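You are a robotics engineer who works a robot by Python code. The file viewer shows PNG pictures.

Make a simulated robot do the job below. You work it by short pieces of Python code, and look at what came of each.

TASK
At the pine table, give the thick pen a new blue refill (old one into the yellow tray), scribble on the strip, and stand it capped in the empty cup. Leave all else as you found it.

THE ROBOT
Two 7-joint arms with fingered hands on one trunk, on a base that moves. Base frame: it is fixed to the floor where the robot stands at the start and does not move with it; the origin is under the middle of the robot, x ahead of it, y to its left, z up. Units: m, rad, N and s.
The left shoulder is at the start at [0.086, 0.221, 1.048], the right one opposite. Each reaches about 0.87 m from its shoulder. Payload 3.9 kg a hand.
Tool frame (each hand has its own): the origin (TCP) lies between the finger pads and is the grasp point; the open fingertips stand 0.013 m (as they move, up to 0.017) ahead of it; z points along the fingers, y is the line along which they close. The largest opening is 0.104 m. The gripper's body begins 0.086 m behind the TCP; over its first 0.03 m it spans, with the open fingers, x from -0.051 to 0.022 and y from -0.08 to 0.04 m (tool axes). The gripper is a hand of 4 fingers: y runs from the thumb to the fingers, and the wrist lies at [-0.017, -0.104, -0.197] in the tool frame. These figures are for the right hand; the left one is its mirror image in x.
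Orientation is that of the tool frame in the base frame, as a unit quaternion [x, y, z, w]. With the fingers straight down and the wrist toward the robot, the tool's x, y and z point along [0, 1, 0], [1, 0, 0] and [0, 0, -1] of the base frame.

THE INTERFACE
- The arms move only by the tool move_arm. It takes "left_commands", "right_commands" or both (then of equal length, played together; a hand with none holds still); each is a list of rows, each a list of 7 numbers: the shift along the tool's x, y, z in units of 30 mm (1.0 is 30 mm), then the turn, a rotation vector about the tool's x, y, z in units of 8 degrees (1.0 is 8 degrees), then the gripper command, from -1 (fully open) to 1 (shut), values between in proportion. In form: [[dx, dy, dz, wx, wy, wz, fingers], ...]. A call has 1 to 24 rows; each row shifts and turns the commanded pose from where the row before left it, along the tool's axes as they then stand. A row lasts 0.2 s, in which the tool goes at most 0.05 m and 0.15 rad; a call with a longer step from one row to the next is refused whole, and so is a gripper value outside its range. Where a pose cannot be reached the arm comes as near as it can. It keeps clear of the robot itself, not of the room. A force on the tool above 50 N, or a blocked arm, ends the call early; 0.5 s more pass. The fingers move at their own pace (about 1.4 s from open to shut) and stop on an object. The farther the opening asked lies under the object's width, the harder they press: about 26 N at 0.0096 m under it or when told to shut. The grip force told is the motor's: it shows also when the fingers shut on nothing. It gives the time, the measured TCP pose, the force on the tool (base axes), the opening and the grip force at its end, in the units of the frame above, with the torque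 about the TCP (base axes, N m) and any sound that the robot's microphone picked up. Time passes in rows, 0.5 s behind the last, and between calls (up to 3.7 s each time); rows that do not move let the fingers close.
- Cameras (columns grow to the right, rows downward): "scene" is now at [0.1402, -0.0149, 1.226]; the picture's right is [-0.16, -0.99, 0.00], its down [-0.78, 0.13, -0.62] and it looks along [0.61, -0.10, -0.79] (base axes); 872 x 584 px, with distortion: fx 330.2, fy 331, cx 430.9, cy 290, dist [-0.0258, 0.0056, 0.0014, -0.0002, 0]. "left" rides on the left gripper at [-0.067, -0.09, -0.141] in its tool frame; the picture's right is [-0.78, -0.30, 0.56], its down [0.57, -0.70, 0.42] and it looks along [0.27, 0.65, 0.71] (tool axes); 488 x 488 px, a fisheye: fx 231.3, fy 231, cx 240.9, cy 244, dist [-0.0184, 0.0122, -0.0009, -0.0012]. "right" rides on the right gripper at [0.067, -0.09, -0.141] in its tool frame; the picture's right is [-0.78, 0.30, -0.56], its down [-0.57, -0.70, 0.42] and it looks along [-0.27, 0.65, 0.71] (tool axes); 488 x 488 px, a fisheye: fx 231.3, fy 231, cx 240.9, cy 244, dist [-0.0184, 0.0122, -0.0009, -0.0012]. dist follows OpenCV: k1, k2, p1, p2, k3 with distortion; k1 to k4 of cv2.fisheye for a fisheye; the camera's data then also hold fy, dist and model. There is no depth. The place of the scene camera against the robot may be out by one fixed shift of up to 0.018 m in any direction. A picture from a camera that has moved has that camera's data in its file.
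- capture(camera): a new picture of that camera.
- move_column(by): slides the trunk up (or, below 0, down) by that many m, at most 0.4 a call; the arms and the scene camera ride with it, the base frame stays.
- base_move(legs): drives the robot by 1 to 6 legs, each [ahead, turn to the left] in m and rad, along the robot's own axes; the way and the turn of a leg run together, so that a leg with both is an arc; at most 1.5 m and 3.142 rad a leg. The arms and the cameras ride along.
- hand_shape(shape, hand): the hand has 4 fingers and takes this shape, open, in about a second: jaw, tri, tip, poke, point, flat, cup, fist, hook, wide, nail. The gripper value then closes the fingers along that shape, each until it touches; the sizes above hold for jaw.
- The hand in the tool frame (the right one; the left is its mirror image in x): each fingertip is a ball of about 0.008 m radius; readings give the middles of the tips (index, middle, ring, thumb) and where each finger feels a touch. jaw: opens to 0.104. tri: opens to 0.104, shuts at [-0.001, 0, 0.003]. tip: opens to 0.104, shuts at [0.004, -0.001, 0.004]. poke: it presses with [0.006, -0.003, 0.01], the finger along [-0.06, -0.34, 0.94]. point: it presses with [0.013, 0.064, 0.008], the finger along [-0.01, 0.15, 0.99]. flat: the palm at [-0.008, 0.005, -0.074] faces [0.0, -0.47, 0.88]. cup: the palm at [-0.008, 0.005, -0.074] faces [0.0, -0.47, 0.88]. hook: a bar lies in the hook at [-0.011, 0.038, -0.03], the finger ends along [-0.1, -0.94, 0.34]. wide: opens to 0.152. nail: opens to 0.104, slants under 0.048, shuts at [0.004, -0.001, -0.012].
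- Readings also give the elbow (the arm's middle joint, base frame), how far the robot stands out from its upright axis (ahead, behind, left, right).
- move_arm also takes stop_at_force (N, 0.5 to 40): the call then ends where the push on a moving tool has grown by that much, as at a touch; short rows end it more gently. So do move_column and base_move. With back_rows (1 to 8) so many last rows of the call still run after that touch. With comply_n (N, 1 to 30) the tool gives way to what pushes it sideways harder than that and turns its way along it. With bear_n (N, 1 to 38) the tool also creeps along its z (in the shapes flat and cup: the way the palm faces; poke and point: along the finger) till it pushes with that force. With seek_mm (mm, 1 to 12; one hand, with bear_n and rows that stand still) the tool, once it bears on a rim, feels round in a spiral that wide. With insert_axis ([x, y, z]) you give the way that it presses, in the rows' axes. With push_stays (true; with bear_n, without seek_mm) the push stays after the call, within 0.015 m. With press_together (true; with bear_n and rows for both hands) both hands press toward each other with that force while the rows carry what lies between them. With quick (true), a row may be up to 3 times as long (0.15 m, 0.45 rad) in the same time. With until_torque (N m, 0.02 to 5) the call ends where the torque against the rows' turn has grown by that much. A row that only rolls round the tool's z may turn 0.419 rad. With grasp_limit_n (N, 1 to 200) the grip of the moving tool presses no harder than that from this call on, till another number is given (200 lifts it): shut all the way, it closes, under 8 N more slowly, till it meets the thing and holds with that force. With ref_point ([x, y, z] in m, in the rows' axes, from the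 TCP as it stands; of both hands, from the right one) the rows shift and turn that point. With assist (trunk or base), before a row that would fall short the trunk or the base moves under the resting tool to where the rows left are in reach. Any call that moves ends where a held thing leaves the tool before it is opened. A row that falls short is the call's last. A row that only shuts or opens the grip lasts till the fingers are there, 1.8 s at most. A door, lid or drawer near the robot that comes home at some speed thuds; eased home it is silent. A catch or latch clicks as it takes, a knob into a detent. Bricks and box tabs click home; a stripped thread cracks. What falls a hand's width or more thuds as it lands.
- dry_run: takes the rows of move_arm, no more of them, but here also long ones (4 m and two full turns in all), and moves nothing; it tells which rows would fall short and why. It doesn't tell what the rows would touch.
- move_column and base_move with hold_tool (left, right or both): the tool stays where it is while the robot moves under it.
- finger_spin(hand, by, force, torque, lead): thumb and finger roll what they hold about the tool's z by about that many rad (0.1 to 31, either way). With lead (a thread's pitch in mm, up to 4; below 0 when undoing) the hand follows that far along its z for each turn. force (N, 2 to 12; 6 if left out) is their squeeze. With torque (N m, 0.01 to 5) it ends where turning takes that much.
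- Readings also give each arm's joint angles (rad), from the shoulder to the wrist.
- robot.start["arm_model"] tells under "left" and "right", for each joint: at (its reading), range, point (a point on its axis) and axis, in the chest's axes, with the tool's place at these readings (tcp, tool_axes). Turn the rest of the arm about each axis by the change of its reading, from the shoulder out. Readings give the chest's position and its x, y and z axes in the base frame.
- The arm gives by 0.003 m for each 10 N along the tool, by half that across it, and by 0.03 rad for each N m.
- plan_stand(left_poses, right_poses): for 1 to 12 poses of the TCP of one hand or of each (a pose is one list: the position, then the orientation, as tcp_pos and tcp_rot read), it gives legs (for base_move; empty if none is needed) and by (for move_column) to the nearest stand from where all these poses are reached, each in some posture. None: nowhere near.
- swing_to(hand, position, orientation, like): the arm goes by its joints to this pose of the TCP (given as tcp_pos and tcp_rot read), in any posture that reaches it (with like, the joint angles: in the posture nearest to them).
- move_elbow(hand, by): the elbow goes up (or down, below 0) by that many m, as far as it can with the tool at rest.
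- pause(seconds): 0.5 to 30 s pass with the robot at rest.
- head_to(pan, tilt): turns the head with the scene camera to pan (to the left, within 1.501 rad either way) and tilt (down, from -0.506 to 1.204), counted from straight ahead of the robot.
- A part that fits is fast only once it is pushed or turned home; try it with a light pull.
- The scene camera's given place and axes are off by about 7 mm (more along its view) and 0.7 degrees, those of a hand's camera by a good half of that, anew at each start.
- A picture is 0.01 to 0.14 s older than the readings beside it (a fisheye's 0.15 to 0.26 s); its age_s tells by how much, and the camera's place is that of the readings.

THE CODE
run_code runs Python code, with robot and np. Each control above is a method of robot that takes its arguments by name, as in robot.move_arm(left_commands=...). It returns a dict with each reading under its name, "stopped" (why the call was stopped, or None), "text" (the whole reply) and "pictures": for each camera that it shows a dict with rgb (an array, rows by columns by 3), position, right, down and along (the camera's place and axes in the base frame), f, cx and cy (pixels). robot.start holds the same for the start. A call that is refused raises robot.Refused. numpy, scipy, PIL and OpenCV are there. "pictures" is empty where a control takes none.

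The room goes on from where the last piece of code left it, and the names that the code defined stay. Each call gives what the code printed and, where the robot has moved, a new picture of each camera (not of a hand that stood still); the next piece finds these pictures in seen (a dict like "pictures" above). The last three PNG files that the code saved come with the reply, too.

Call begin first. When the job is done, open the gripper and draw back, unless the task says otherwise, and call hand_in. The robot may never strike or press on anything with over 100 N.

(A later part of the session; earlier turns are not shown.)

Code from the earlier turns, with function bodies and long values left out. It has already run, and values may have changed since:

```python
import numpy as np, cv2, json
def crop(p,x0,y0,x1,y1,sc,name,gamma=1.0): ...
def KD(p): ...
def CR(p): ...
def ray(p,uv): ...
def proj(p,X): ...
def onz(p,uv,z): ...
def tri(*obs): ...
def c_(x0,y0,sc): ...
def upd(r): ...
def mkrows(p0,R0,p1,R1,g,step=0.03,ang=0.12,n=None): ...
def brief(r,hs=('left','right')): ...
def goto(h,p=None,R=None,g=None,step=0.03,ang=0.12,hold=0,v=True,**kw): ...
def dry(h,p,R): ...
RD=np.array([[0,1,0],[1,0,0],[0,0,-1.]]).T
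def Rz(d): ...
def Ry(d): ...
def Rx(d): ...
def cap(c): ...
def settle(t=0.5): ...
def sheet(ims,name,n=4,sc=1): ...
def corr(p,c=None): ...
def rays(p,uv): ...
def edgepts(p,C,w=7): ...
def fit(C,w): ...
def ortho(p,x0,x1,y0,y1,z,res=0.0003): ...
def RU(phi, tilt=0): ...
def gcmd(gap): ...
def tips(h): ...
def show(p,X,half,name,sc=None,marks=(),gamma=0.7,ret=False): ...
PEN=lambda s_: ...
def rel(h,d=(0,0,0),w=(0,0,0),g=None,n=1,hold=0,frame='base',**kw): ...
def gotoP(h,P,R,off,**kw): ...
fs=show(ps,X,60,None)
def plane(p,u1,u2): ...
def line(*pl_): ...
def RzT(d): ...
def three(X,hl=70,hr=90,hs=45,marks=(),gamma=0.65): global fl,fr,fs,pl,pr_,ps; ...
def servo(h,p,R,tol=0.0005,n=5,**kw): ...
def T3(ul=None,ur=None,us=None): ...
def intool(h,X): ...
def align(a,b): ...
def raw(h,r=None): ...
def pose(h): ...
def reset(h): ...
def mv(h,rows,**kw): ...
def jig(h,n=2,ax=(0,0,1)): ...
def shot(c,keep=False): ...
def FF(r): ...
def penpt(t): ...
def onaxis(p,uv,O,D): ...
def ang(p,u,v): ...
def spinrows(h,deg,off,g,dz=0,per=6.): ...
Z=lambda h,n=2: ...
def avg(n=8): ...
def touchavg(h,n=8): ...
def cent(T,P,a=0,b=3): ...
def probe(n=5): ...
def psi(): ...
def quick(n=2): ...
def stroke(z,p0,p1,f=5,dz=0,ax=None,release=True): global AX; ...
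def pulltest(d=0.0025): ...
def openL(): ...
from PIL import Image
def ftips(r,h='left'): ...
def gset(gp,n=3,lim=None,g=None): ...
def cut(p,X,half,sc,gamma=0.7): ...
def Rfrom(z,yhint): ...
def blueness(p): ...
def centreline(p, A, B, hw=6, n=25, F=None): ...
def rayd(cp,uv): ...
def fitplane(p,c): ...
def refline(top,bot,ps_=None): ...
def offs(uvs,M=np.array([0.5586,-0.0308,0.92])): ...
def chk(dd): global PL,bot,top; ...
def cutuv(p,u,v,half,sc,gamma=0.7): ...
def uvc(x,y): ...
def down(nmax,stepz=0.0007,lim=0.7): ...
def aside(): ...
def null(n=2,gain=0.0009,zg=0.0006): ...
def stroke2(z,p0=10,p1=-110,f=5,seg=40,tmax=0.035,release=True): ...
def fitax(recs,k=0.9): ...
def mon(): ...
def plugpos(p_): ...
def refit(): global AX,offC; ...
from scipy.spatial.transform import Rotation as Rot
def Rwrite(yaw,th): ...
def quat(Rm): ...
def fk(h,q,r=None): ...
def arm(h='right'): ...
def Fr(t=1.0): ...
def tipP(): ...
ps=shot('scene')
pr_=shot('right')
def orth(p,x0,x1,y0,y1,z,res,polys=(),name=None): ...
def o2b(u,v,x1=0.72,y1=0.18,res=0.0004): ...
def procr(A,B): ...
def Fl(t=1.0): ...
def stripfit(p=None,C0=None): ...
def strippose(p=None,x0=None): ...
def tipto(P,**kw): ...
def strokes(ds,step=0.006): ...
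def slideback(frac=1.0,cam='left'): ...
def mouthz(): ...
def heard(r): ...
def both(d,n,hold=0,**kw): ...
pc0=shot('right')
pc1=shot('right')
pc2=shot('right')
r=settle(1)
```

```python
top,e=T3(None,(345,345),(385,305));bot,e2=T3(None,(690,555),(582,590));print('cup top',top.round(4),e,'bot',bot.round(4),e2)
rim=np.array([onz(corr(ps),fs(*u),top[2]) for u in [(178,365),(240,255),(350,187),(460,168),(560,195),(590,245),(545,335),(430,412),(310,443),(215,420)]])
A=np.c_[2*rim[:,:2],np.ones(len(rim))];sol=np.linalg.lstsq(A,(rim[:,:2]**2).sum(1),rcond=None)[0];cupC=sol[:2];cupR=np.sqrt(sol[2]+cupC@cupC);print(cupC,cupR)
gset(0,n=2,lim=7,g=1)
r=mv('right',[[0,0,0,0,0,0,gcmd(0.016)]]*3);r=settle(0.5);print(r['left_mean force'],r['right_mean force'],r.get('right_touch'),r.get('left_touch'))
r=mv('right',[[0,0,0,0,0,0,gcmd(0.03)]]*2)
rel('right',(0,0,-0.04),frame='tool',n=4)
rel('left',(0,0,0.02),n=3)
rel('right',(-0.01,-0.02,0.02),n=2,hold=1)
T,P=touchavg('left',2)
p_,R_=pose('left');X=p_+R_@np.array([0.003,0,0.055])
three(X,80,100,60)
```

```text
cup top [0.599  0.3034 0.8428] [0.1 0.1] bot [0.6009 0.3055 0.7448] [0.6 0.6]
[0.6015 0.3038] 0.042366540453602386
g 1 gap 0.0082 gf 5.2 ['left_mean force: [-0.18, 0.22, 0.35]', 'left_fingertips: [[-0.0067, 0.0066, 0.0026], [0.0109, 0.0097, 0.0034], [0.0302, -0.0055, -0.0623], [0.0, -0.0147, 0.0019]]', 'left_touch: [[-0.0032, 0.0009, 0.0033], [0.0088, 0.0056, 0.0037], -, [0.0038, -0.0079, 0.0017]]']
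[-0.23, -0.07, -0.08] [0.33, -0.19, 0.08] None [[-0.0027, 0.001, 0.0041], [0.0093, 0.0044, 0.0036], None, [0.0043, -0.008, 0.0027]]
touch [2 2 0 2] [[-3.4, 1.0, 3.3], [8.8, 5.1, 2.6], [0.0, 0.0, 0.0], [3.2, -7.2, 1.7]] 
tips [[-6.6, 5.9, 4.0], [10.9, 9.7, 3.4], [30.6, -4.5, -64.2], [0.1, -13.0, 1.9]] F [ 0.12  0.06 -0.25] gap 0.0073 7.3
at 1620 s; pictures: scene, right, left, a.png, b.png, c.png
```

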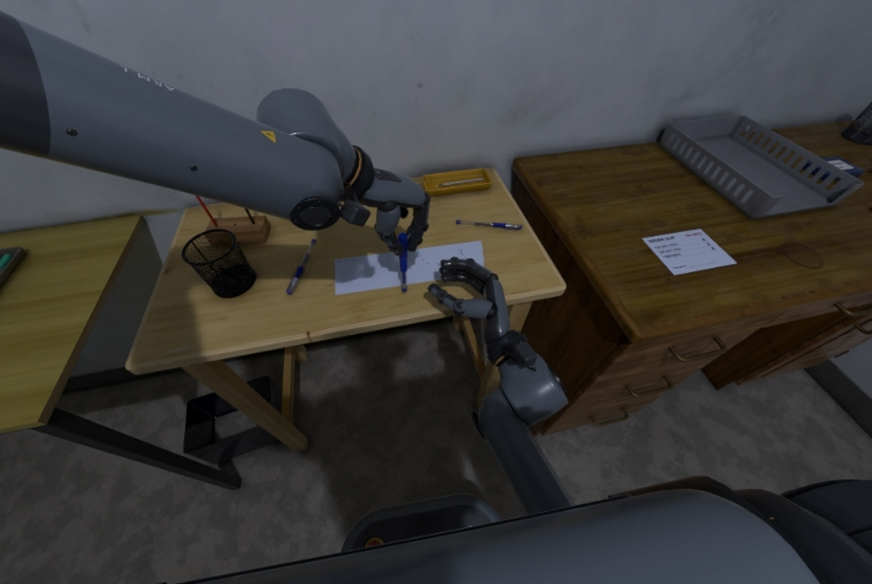

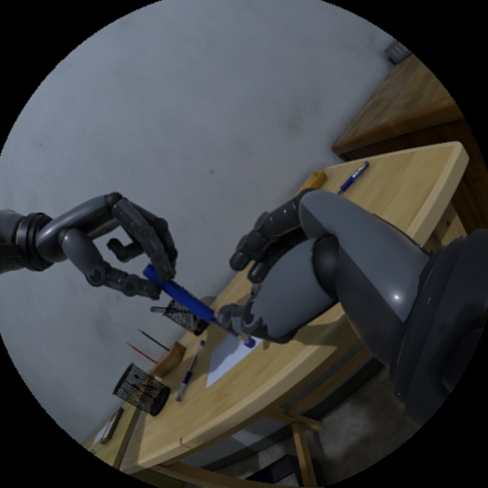

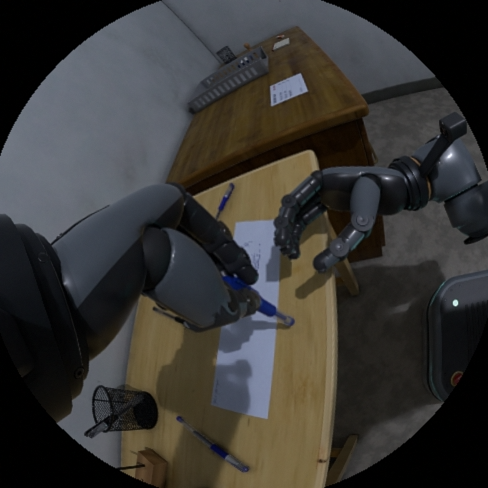

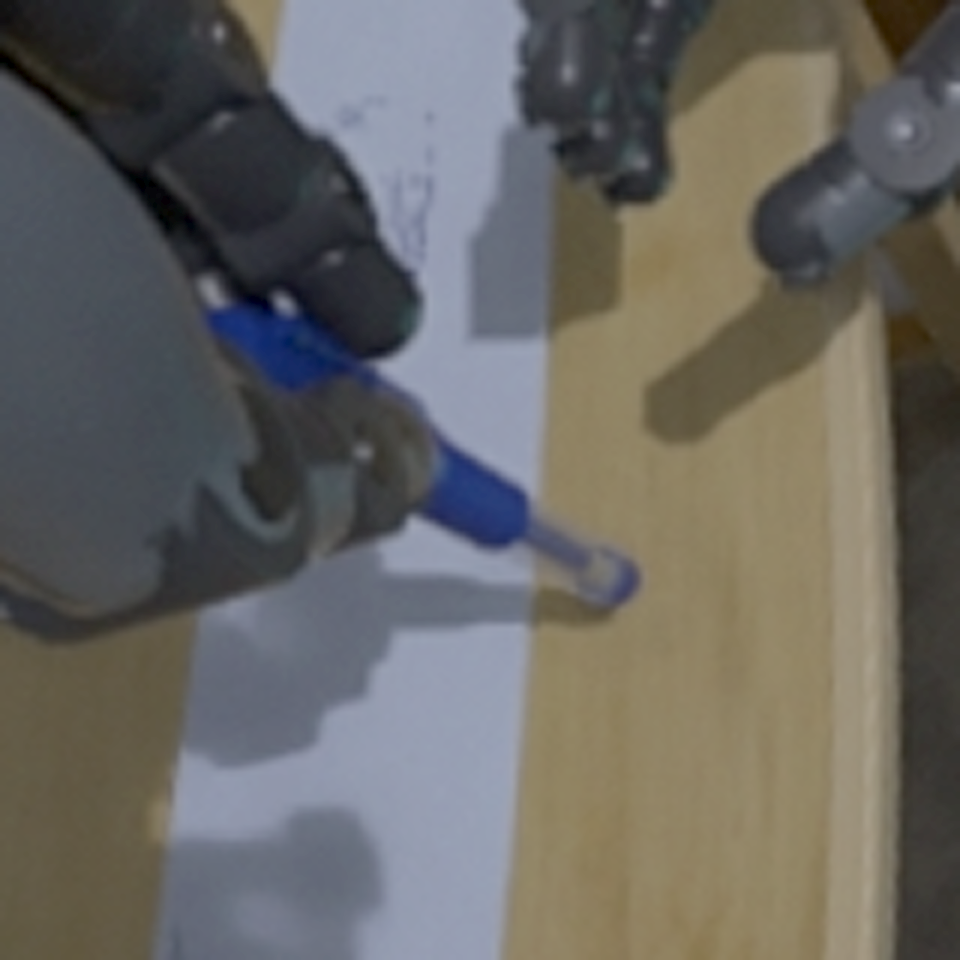

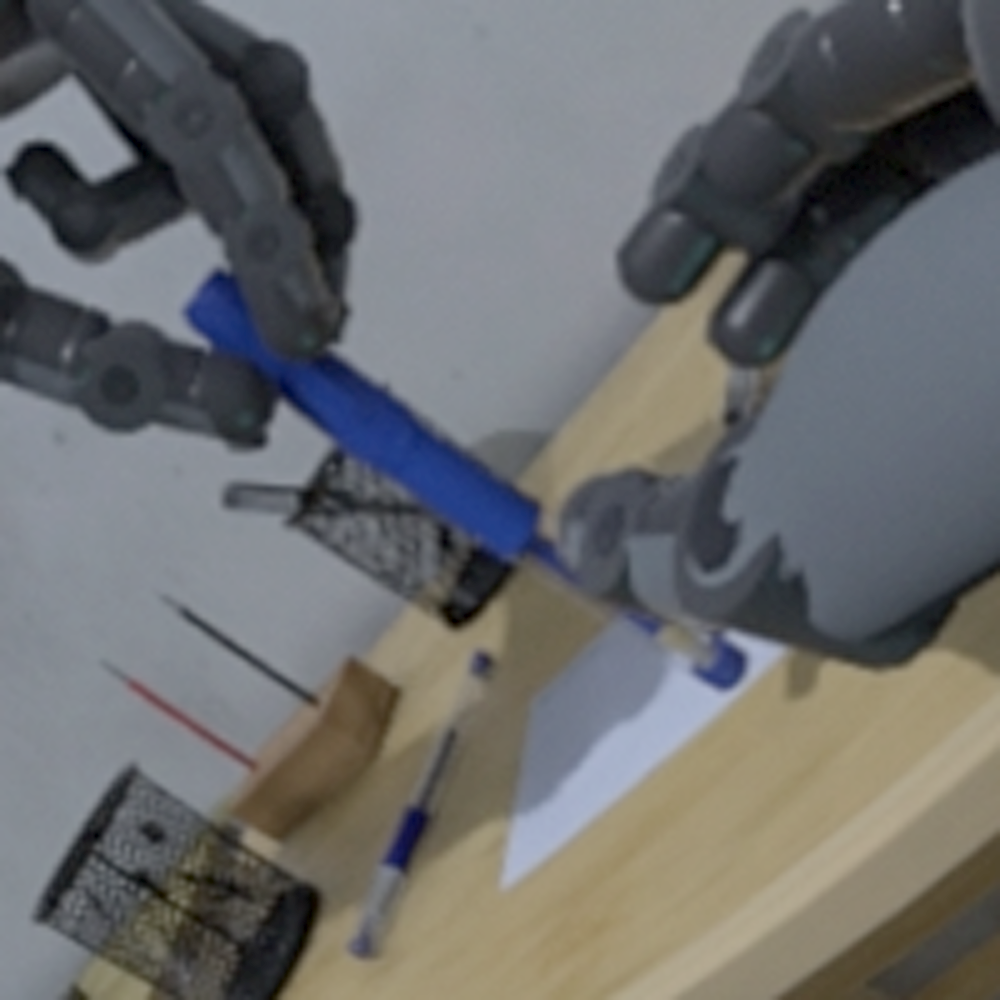

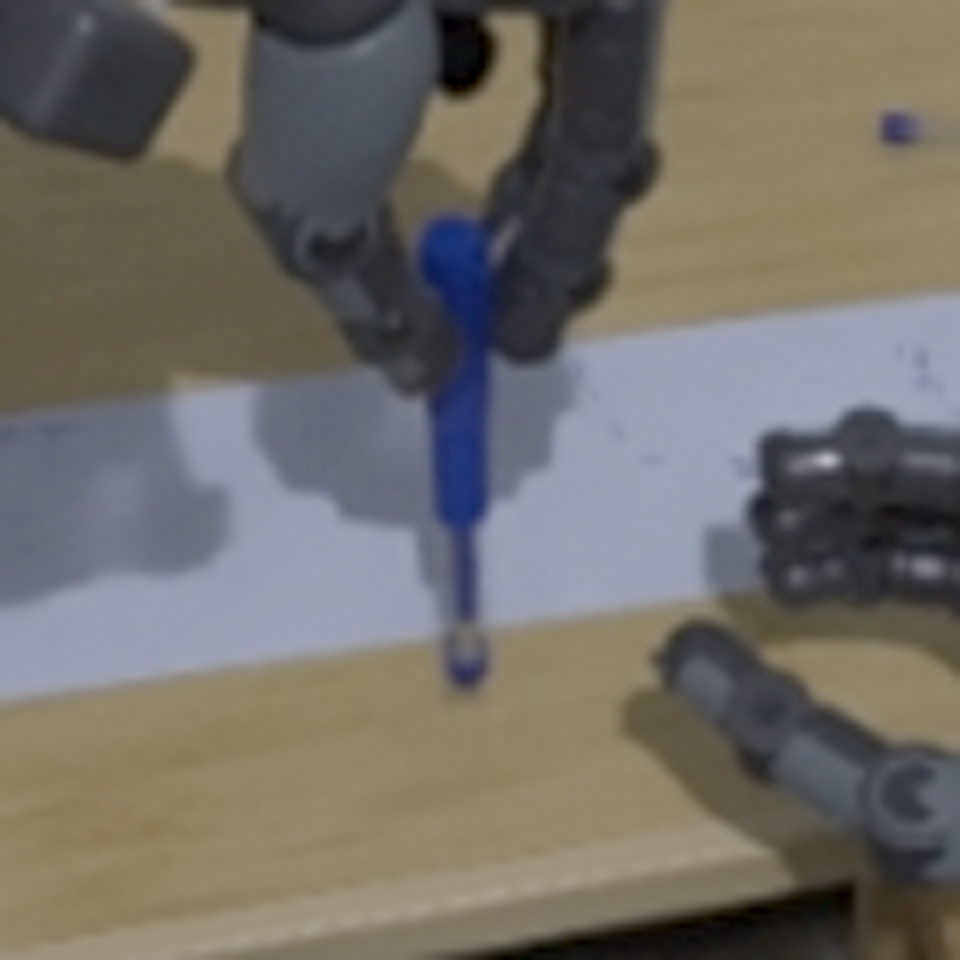

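```python
p_,R_=pose('left')
foot,e=T3((612,582),(725,668),(466,672));ctop,e2=T3(None,(205,295),(453,245));print(foot,e,ctop,e2,np.linalg.norm(ctop-foot))
offF=R_.T@(foot-p_)+np.array([0,0,0.002]);print(offF,R_.T@(ctop-p_))
Rc=Rz(-45)@RD
print(dry('left',np.r_[cupC,0.88]-Rc@offF,Rc))
gotoP('left',(0.52,0.0,0.88),R_,offF,step=0.015);arm('left')
print(dry('left',np.r_[cupC,0.88]-Rc@offF,Rc));print(dry('left',np.r_[cupC,0.747]-Rc@offF,Rc))
```

```text
[ 0.5071 -0.0263  0.7714] [0.2 1.3 1.4] [ 0.503  -0.0313  0.9037] [0.7 0.7] 0.13246158395359509
[ 0.0087 -0.0052  0.1191] [ 0.0025 -0.0024 -0.0152]
every row is in reach
left fingertips at the last pose, as now bent (base frame): [[0.598, 0.285, 0.996], [0.613, 0.295, 0.997], [0.617, 0.318, 1.064], [0.589, 0.303, 0.998]]
left p [ 0.5145 -0.0083  0.9981] q [0.966, 0.259, 0.001, 0.002] F [-1.1, -0.3, -1.0] T [0.01, -0.02, 0.01] gap 0.0073 gf 6.7
  > left_touch: [[-0.0033, 0.0014, 0.0029], [0.009, 0.0054, 0.0032], -, [0.0035, -0.0076, 0.002]]
  > left joints allow a turn about the tool's z of: [2.269, -2.443]
   err mm [-0.1658  0.0366 -0.426 ] deg 0.04
  joints [2.292, 1.119, -1.876, 2.035, 2.155, -0.66, 0.12] elbow [0.26 0.36 1.26] wrist [0.48 0.09 1.2 ]
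every row is in reach
left fingertips at the last pose, as now bent (base frame): [[0.598, 0.285, 0.996], [0.613, 0.295, 0.997], [0.617, 0.318, 1.064], [0.589, 0.303, 0.998]]
every row is in reach
left fingertips at the last pose, as now bent (base frame): [[0.597, 0.285, 0.863], [0.613, 0.295, 0.864], [0.617, 0.318, 0.931], [0.589, 0.303, 0.865]]
at 1622 s; pictures: scene, left
```

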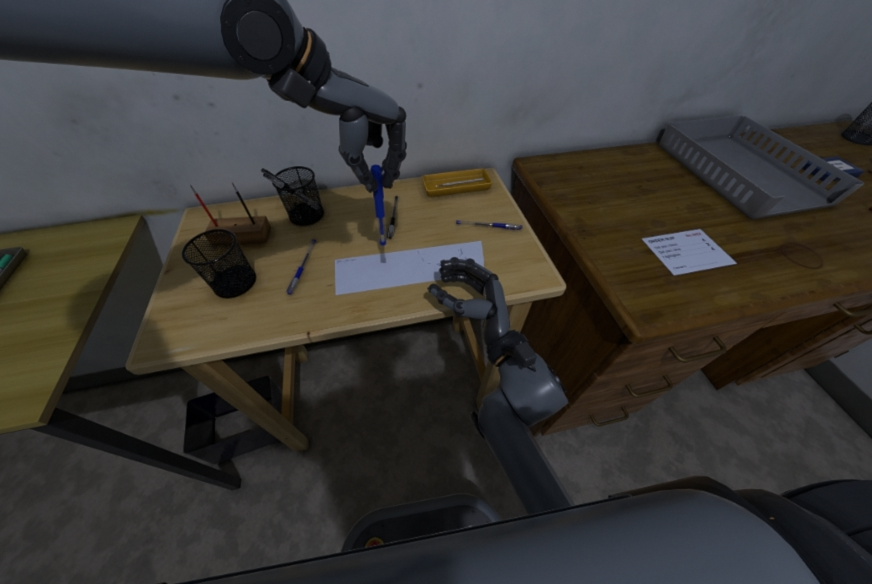

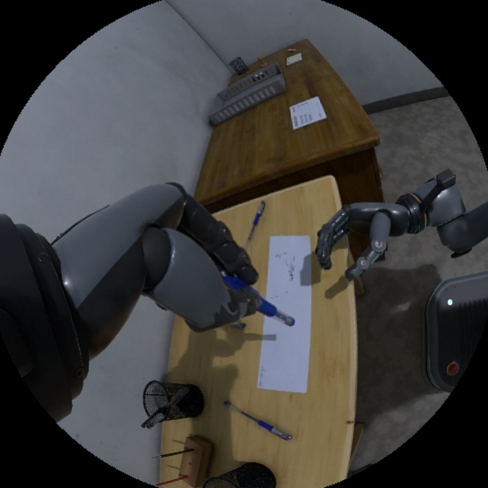

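```python
offF=np.array([0.0087,-0.0052,0.121]);offT=np.array([0.0025,-0.0024,-0.0152])
dP=(offT-offF)/np.linalg.norm(offT-offF)
Rc=Rz(-45)@RD;Rc=align(Rc@dP,np.array([0,0,1.]))@Rc
gotoP('left',np.r_[cupC,0.88],Rc,offF,step=0.018,hold=1);arm('left')
gotoP('left',np.r_[cupC,0.85],Rc,offF,step=0.01,hold=1,v=False)
rim_pts=[np.r_[cupC+cupR*np.array([np.cos(a),np.sin(a)]),0.843] for a in np.linspace(0,2*np.pi,8,endpoint=False)]
p_,R_=pose('left')
three(np.r_[cupC,0.85],90,70,75,marks=rim_pts+[p_+R_@offF])
```

```text
left p [0.6003 0.2982 1.0017] q [0.923, 0.384, -0.014, 0.017] F [-0.1, 0.1, 0.0] T [0.0, -0.06, 0.02] gap 0.0073 gf 7.1
  > left_touch: [[-0.0038, 0.001, 0.0019], [0.0095, 0.0047, 0.0029], -, [0.0032, -0.0067, 0.002]]
  > left joints allow a turn about the tool's z of: [1.396, -3.316]
   err mm [-0.7171 -1.1614  0.2849] deg 0.34
  joints [2.096, 1.546, -1.925, 1.665, 2.328, -0.979, -0.445] elbow [0.2  0.45 1.2 ] wrist [0.54 0.39 1.2 ]
at 1627 s; pictures: scene, left, a.png, b.png, c.png
```

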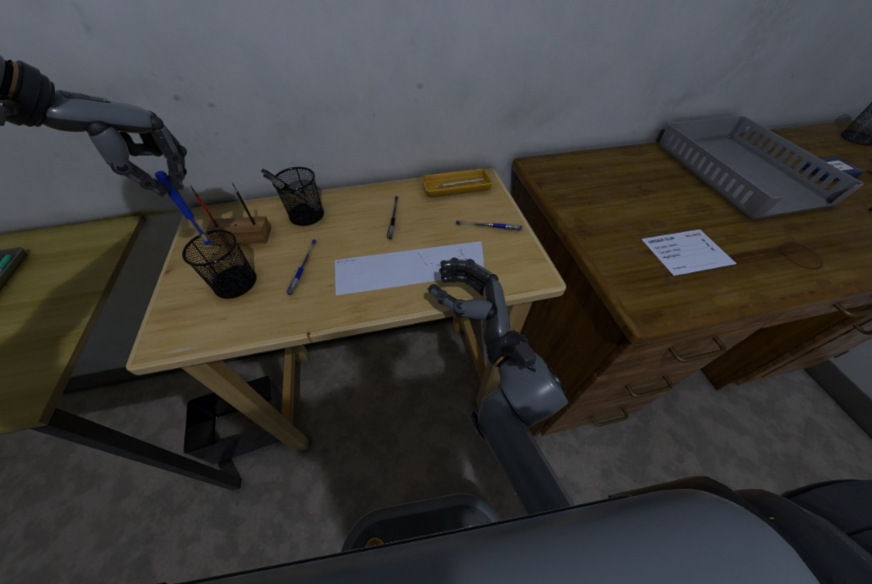

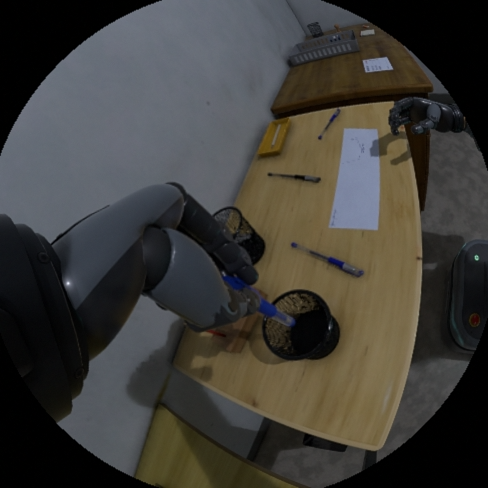

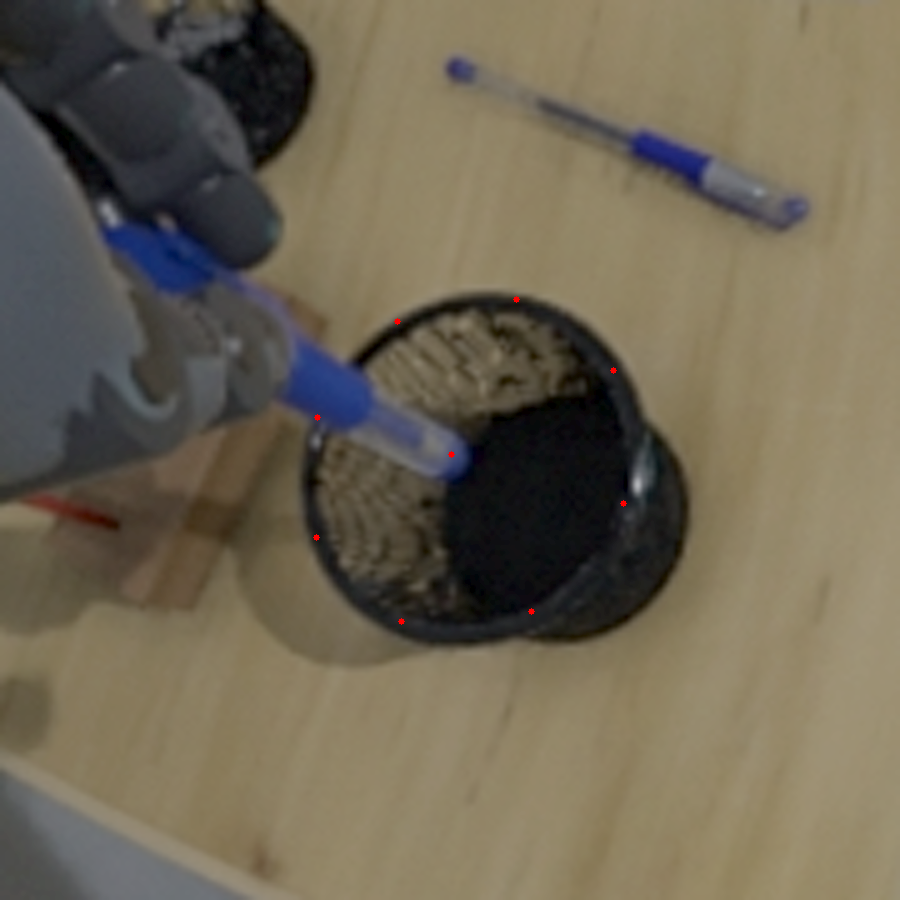

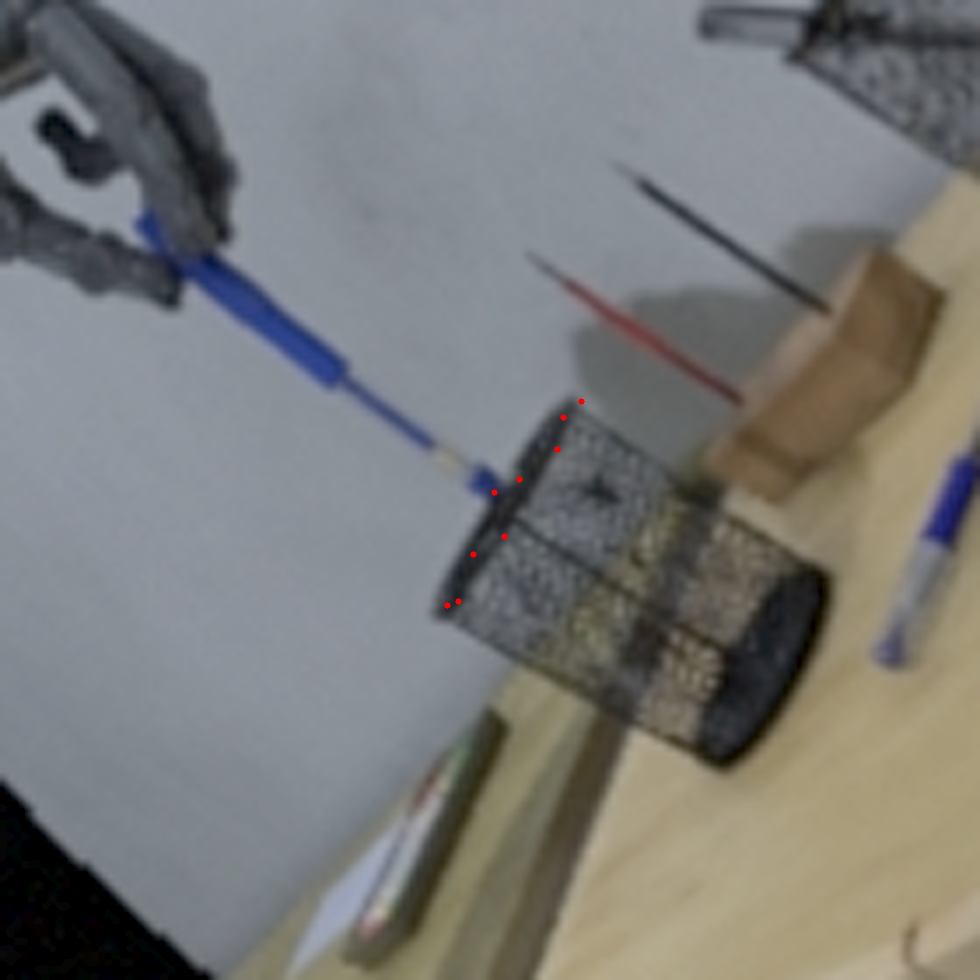

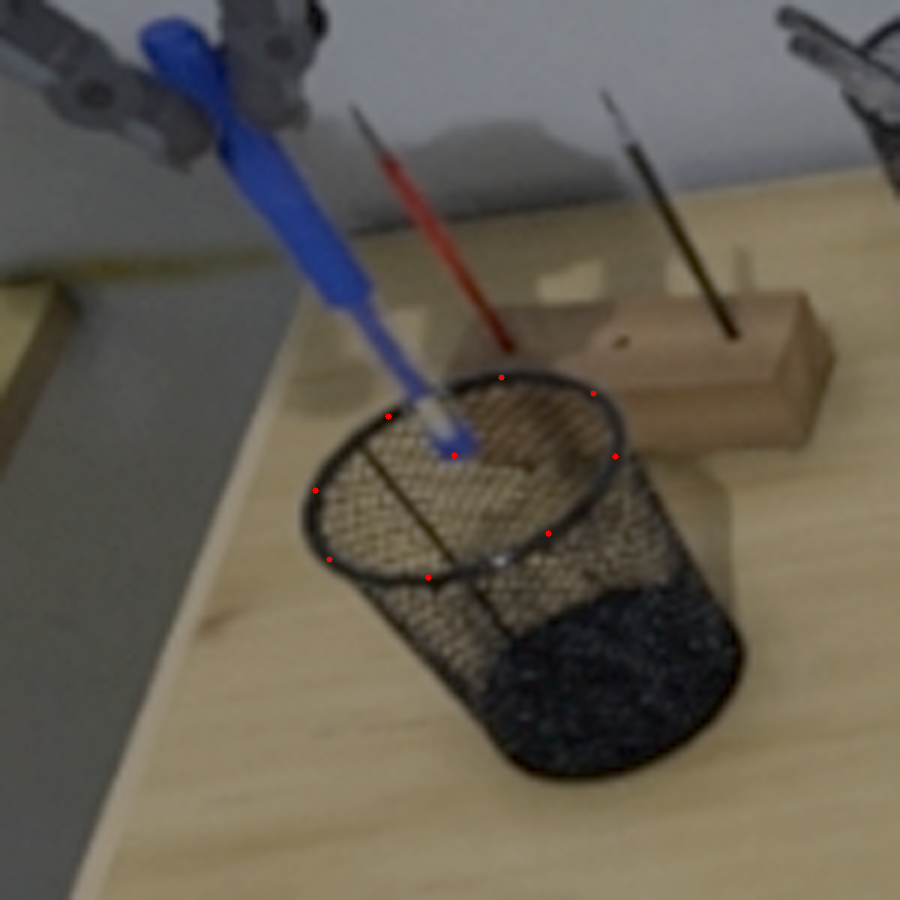

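```python
ul=np.array([-0.707,-0.707,0]);Rl=Rot.from_rotvec(np.cross([0,0,1],ul)/np.linalg.norm(ul)*np.radians(13)).as_matrix()@Rc
fp=np.r_[cupC,0]+ul*0.006
gotoP('left',np.r_[cupC,0.79],Rc,offF,step=0.012,v=False)
print(dry('left',fp+[0,0,0.757]-Rl@offF,Rl))
gotoP('left',fp+[0,0,0.757],Rl,offF,step=0.008,ang=0.04,hold=1)
FL0=Fl(1.5);print(FL0)
def footP():
    p_,R_=pose('left');return p_+R_@offF
for k in range(16):
    rel('left',(0,0,-0.001),n=1);F=Fl(0.5)-FL0;print(footP().round(4),F.round(2))
    if F[2]>0.7:break
three(np.r_[cupC,0.82],90,70,75)
```

```text
every row is in reach
left fingertips at the last pose, as now bent (base frame): [[0.577, 0.267, 0.87], [0.592, 0.277, 0.874], [0.586, 0.293, 0.943], [0.568, 0.286, 0.873]]
left p [0.5773 0.2768 0.8754] q [0.922, 0.378, 0.085, -0.026] F [-0.2, 0.5, -0.3] T [0.0, 0.03, 0.01] gap 0.0071 gf 7.1
  > left_touch: [[-0.0022, 0.0009, 0.0023], [0.0087, 0.006, 0.0031], -, [0.0029, -0.0074, 0.0021]]
  > left joints allow a turn about the tool's z of: [3.142, 0.0]
   err mm [-0.1524  0.2607  0.3422] deg 0.16
[-0.06  0.02 -0.18]
[0.5966 0.2997 0.7562] [ 0.1  -0.23 -0.02]
[0.5967 0.2994 0.7552] [-0.11  0.14 -0.11]
[0.5968 0.2992 0.7545] [ 0.33 -0.56  0.06]
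[0.5967 0.2992 0.7534] [-0.1   0.3  -0.26]
[0.5966 0.2994 0.7524] [0.07 0.17 0.22]
[0.5964 0.2994 0.7515] [-0.27 -0.11  0.4 ]
[0.5961 0.2995 0.7506] [-0.33 -0.22  1.17]
at 1639 s; pictures: scene, left, a.png, b.png, c.png
```

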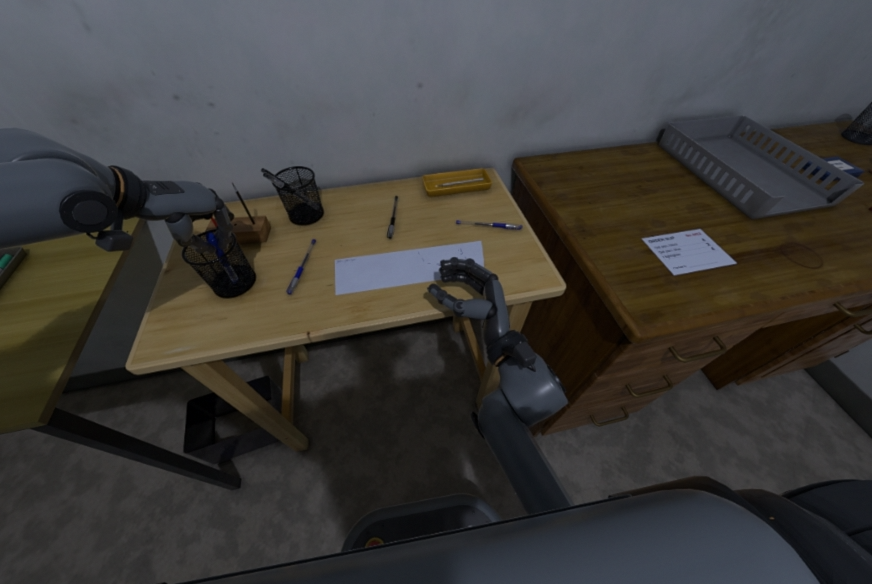

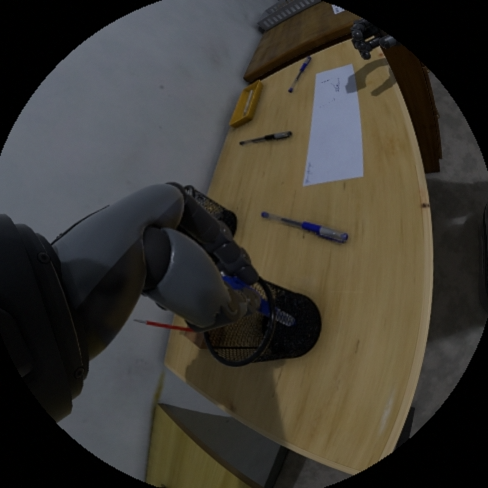

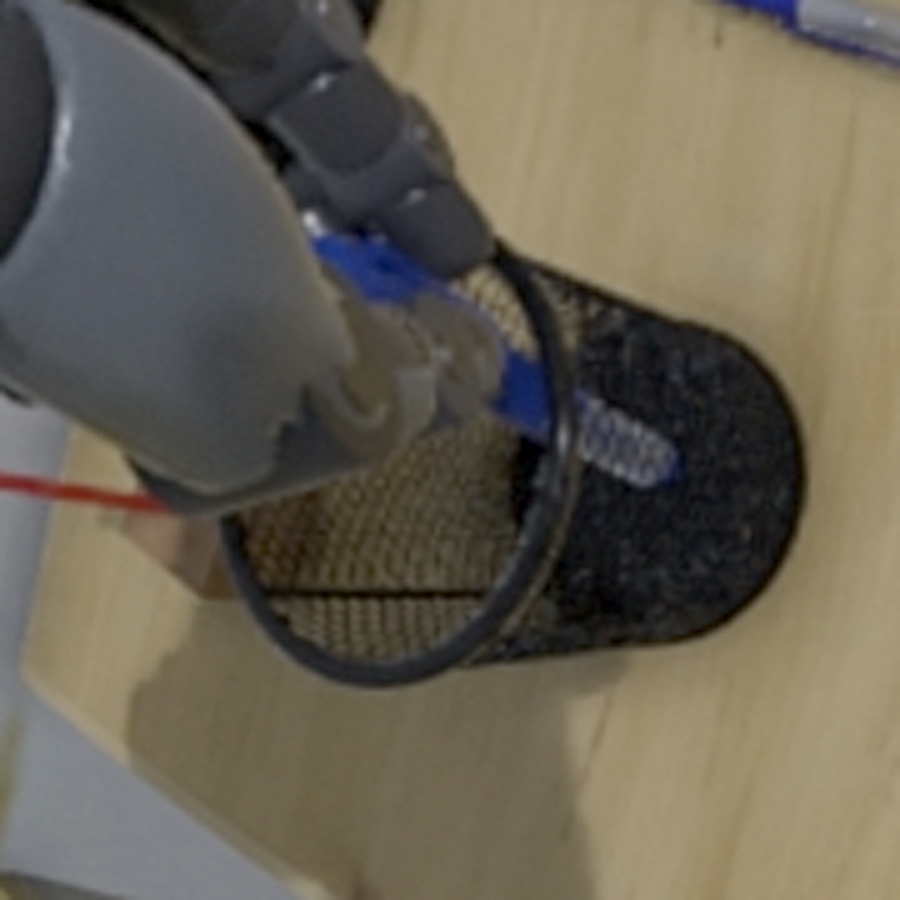

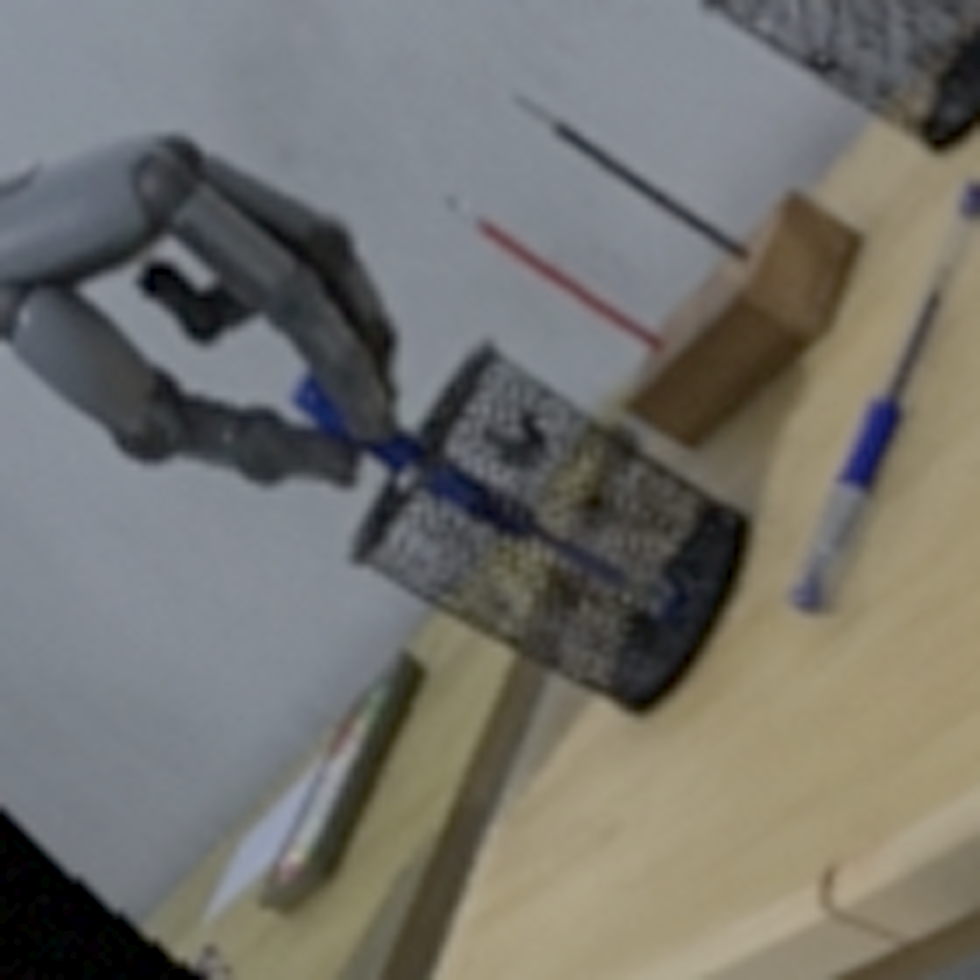

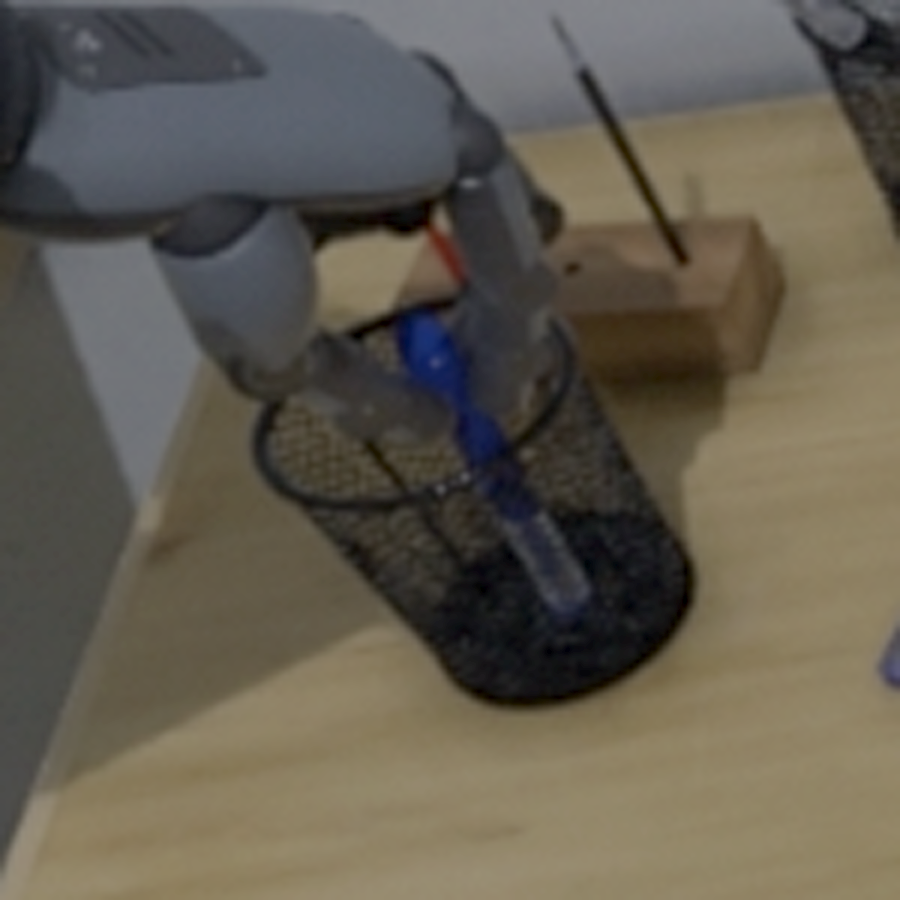

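```python
rel('left',(0,0,0.0006),n=1)
r=gset(0.016,n=4,lim=6);print(heard(r))
r=gset(0.032,n=3);print(heard(r))
r=rel('left',(0,0,0.06),n=8,hold=2);print(heard(r));brief(r,('left',))
three(np.r_[cupC,0.82],90,70,75)
```

```text
g 0.692 gap 0.0168 gf 0.1 ['left_mean force: [-0.07, 0.12, 0.09]', 'left_fingertips: [[-0.0079, 0.0146, 0.0044], [0.0111, 0.0149, 0.0039], [0.0301, -0.0064, -0.054], [0.0002, -0.0166, 0.0036]]']
[]
g 0.385 gap 0.0335 gf 0.0 ['left_mean force: [-0.02, 0.01, -0.07]', 'left_fingertips: [[-0.0088, 0.0238, 0.0041], [0.0102, 0.024, 0.0045], [0.0301, -0.0064, -0.054], [-0.0006, -0.0254, 0.0027]]']
[]
[]
left p [0.5773 0.2766 0.9303] q [0.922, 0.378, 0.085, -0.026] F [-0.2, -1.1, 0.5] T [0.02, -0.04, 0.03] gap 0.0335 gf 0.0
  > left_mean force: [-0.18, 0.14, -0.02]
  > right_mean force: [0.03, -0.35, -0.19]
  > left joints allow a turn about the tool's z of: [2.967, -2.793]
at 1645 s; pictures: scene, left, a.png, b.png, c.png
```

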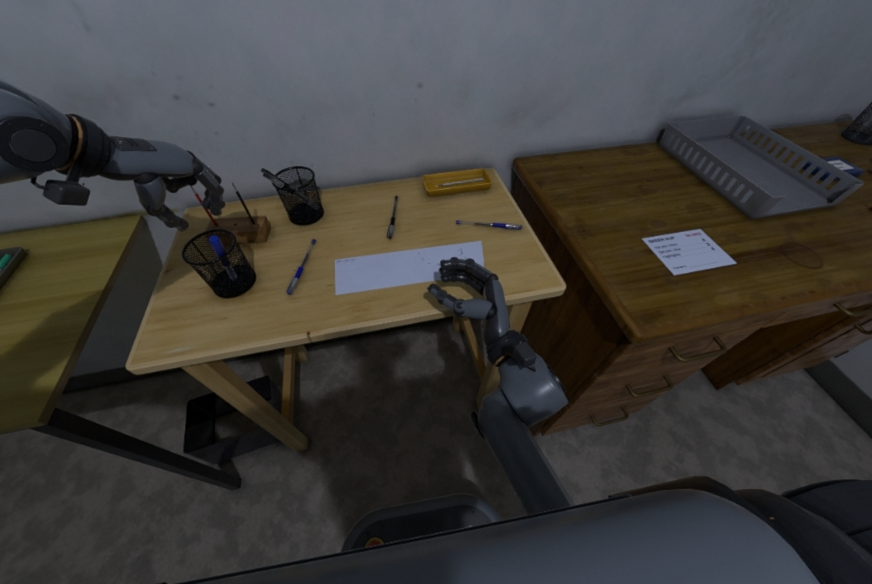

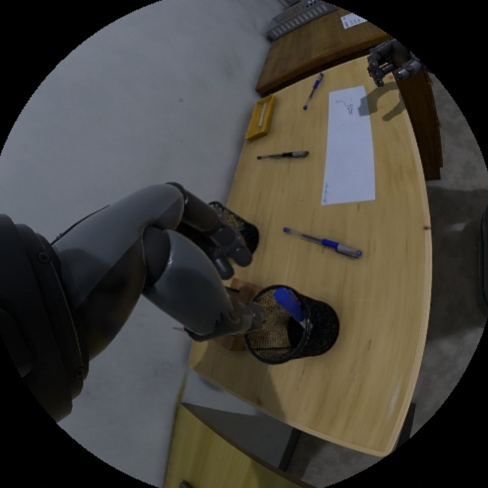

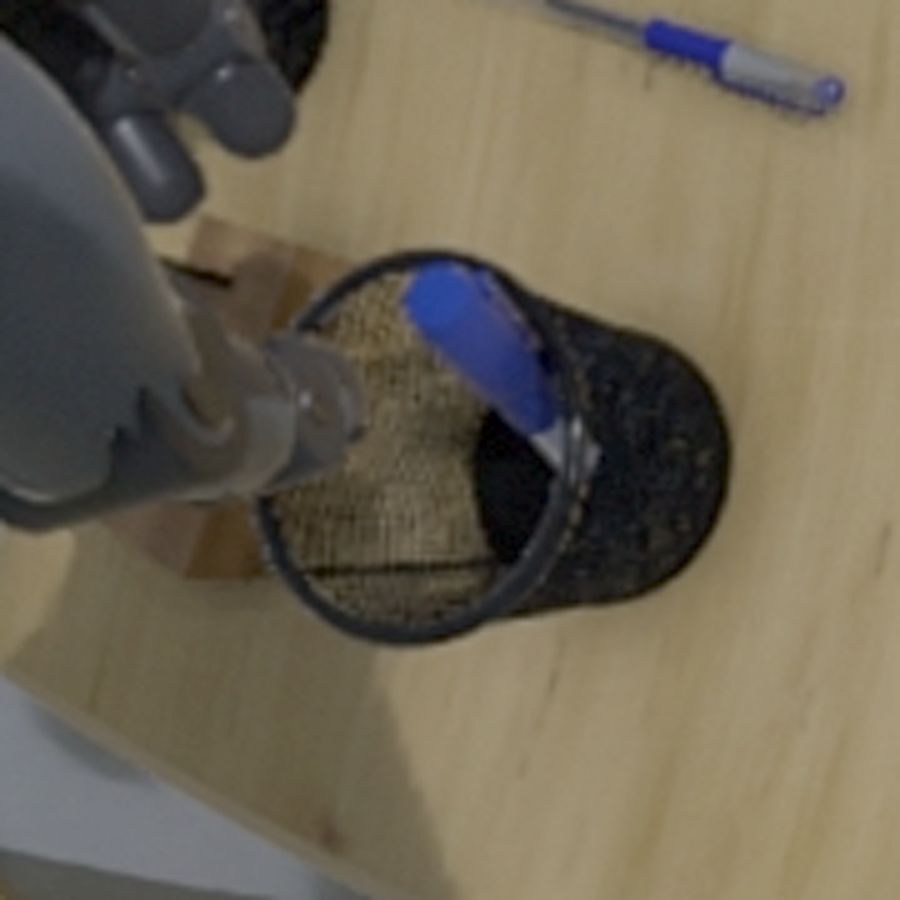

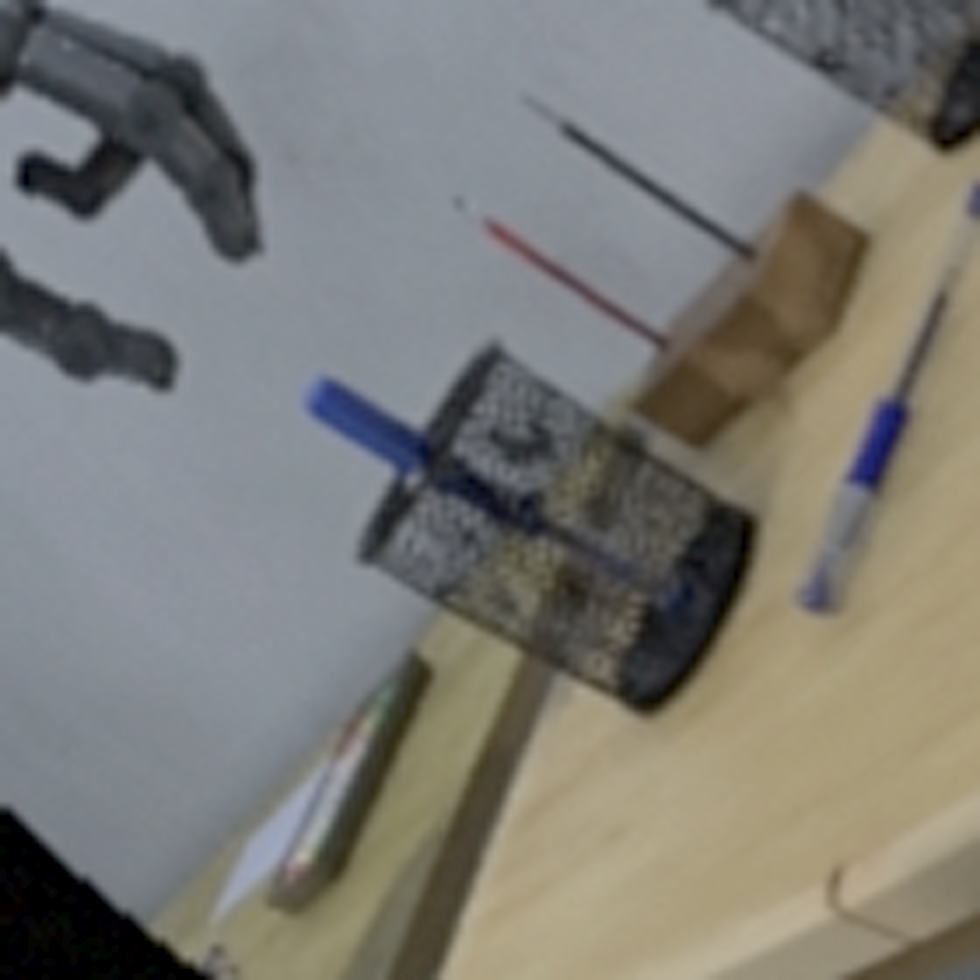

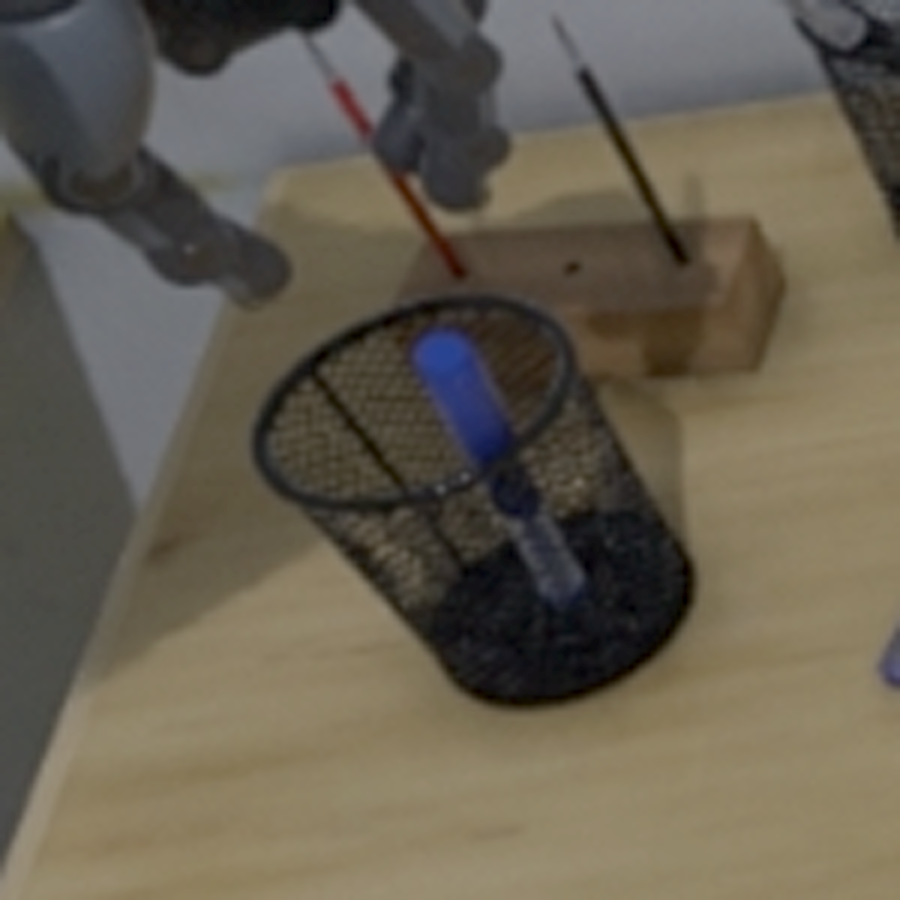

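```python
rel('left',(0,0,0.05),n=3)
print(dry('left',(0.42,0.36,1.0),Rz(-30)@RD))
goto('left',(0.42,0.36,1.0),Rz(-30)@RD,g=-1)
rel('right',(0,-0.03,0.10),n=5)
p_,R_=pose('right');print(dry('right',(0.42,-0.32,0.98),Rz(-20)@R_))
goto('right',(0.42,-0.32,0.98),Rz(-20)@R_,g=-1,hold=3);arm()
settle(5)
pE=shot('scene')
p0s=robot.start['pictures']['scene']
a_=orth(p0s,0.45,0.95,-0.36,0.45,0.745,0.0008);b_=orth(pE,0.45,0.95,-0.36,0.45,0.745,0.0008)
Image.fromarray(np.vstack([a_,b_])).save('a.png')
show(pE,np.array([0.847,-0.196,0.75]),45,'b.png');show(pE,np.array([0.6,-0.12,0.745]),55,'c.png')
print(strippose(pE))
```

```text
every row is in reach
left fingertips at the last pose, as now bent (base frame): [[0.436, 0.339, 0.995], [0.445, 0.357, 0.995], [0.428, 0.388, 1.053], [0.398, 0.372, 0.996]]
left p [0.4188 0.3595 1.0005] q [0.865, 0.501, 0.003, -0.001] F [0.4, 0.4, 0.0] T [-0.04, 0.03, -0.01] gap 0.095 gf 0.0
  > left joints allow a turn about the tool's z of: [3.142, -0.349]
   err mm [-0.7674 -0.3198  0.3198] deg 0.25
every row is in reach
right fingertips at the last pose, as now bent (base frame): [[0.435, -0.336, 0.992], [0.438, -0.337, 0.972], [0.437, -0.34, 0.952], [0.409, -0.3, 0.978]]
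right p [ 0.42   -0.32    0.9805] q [0.637, 0.243, 0.706, -0.192] F [-0.6, -0.8, -0.6] T [-0.06, -0.01, 0.03] gap 0.1038 gf 0.0
  > left_mean force: [0.31, 0.3, -0.22]
  > right_mean force: [-0.37, -0.54, 0.15]
  > right joints allow a turn about the tool's z of: [0.0, -5.236]
   err mm [-0.      0.      0.3567] deg 0.16
  joints [-0.827, 0.469, 0.222, 2.527, -0.698, -0.079, 2.805] elbow [-0.13 -0.34  0.86] wrist [ 0.2  -0.35  0.94]
Traceback (most recent call last):
  File "code194", line 11, in <module>
    a_=orth(p0s,0.45,0.95,-0.36,0.45,0.745,0.0008);b_=orth(pE,0.45,0.95,-0.36,0.45,0.745,0.0008)
  File "code158", line 6, in orth
    im=ortho(p,x0,x1,y0,y1,z,res).copy();im=(255*(im/255.)**0.7).astype(np.uint8)
       ~~~~~^^^^^^^^^^^^^^^^^^^^^
  File "code9", line 10, in ortho
    q=corr(p);xs=np.arange(x1,x0,-res);ys=np.arange(y1,y0,-res);X,Y=np.meshgrid(xs,ys,indexing='ij')
  File "code8", line 6, in corr
    c=CAL[p['cam']] if c is None else c
          ~^^^^^^^
KeyError: 'cam'
at 1657 s; pictures: scene, right, left
```

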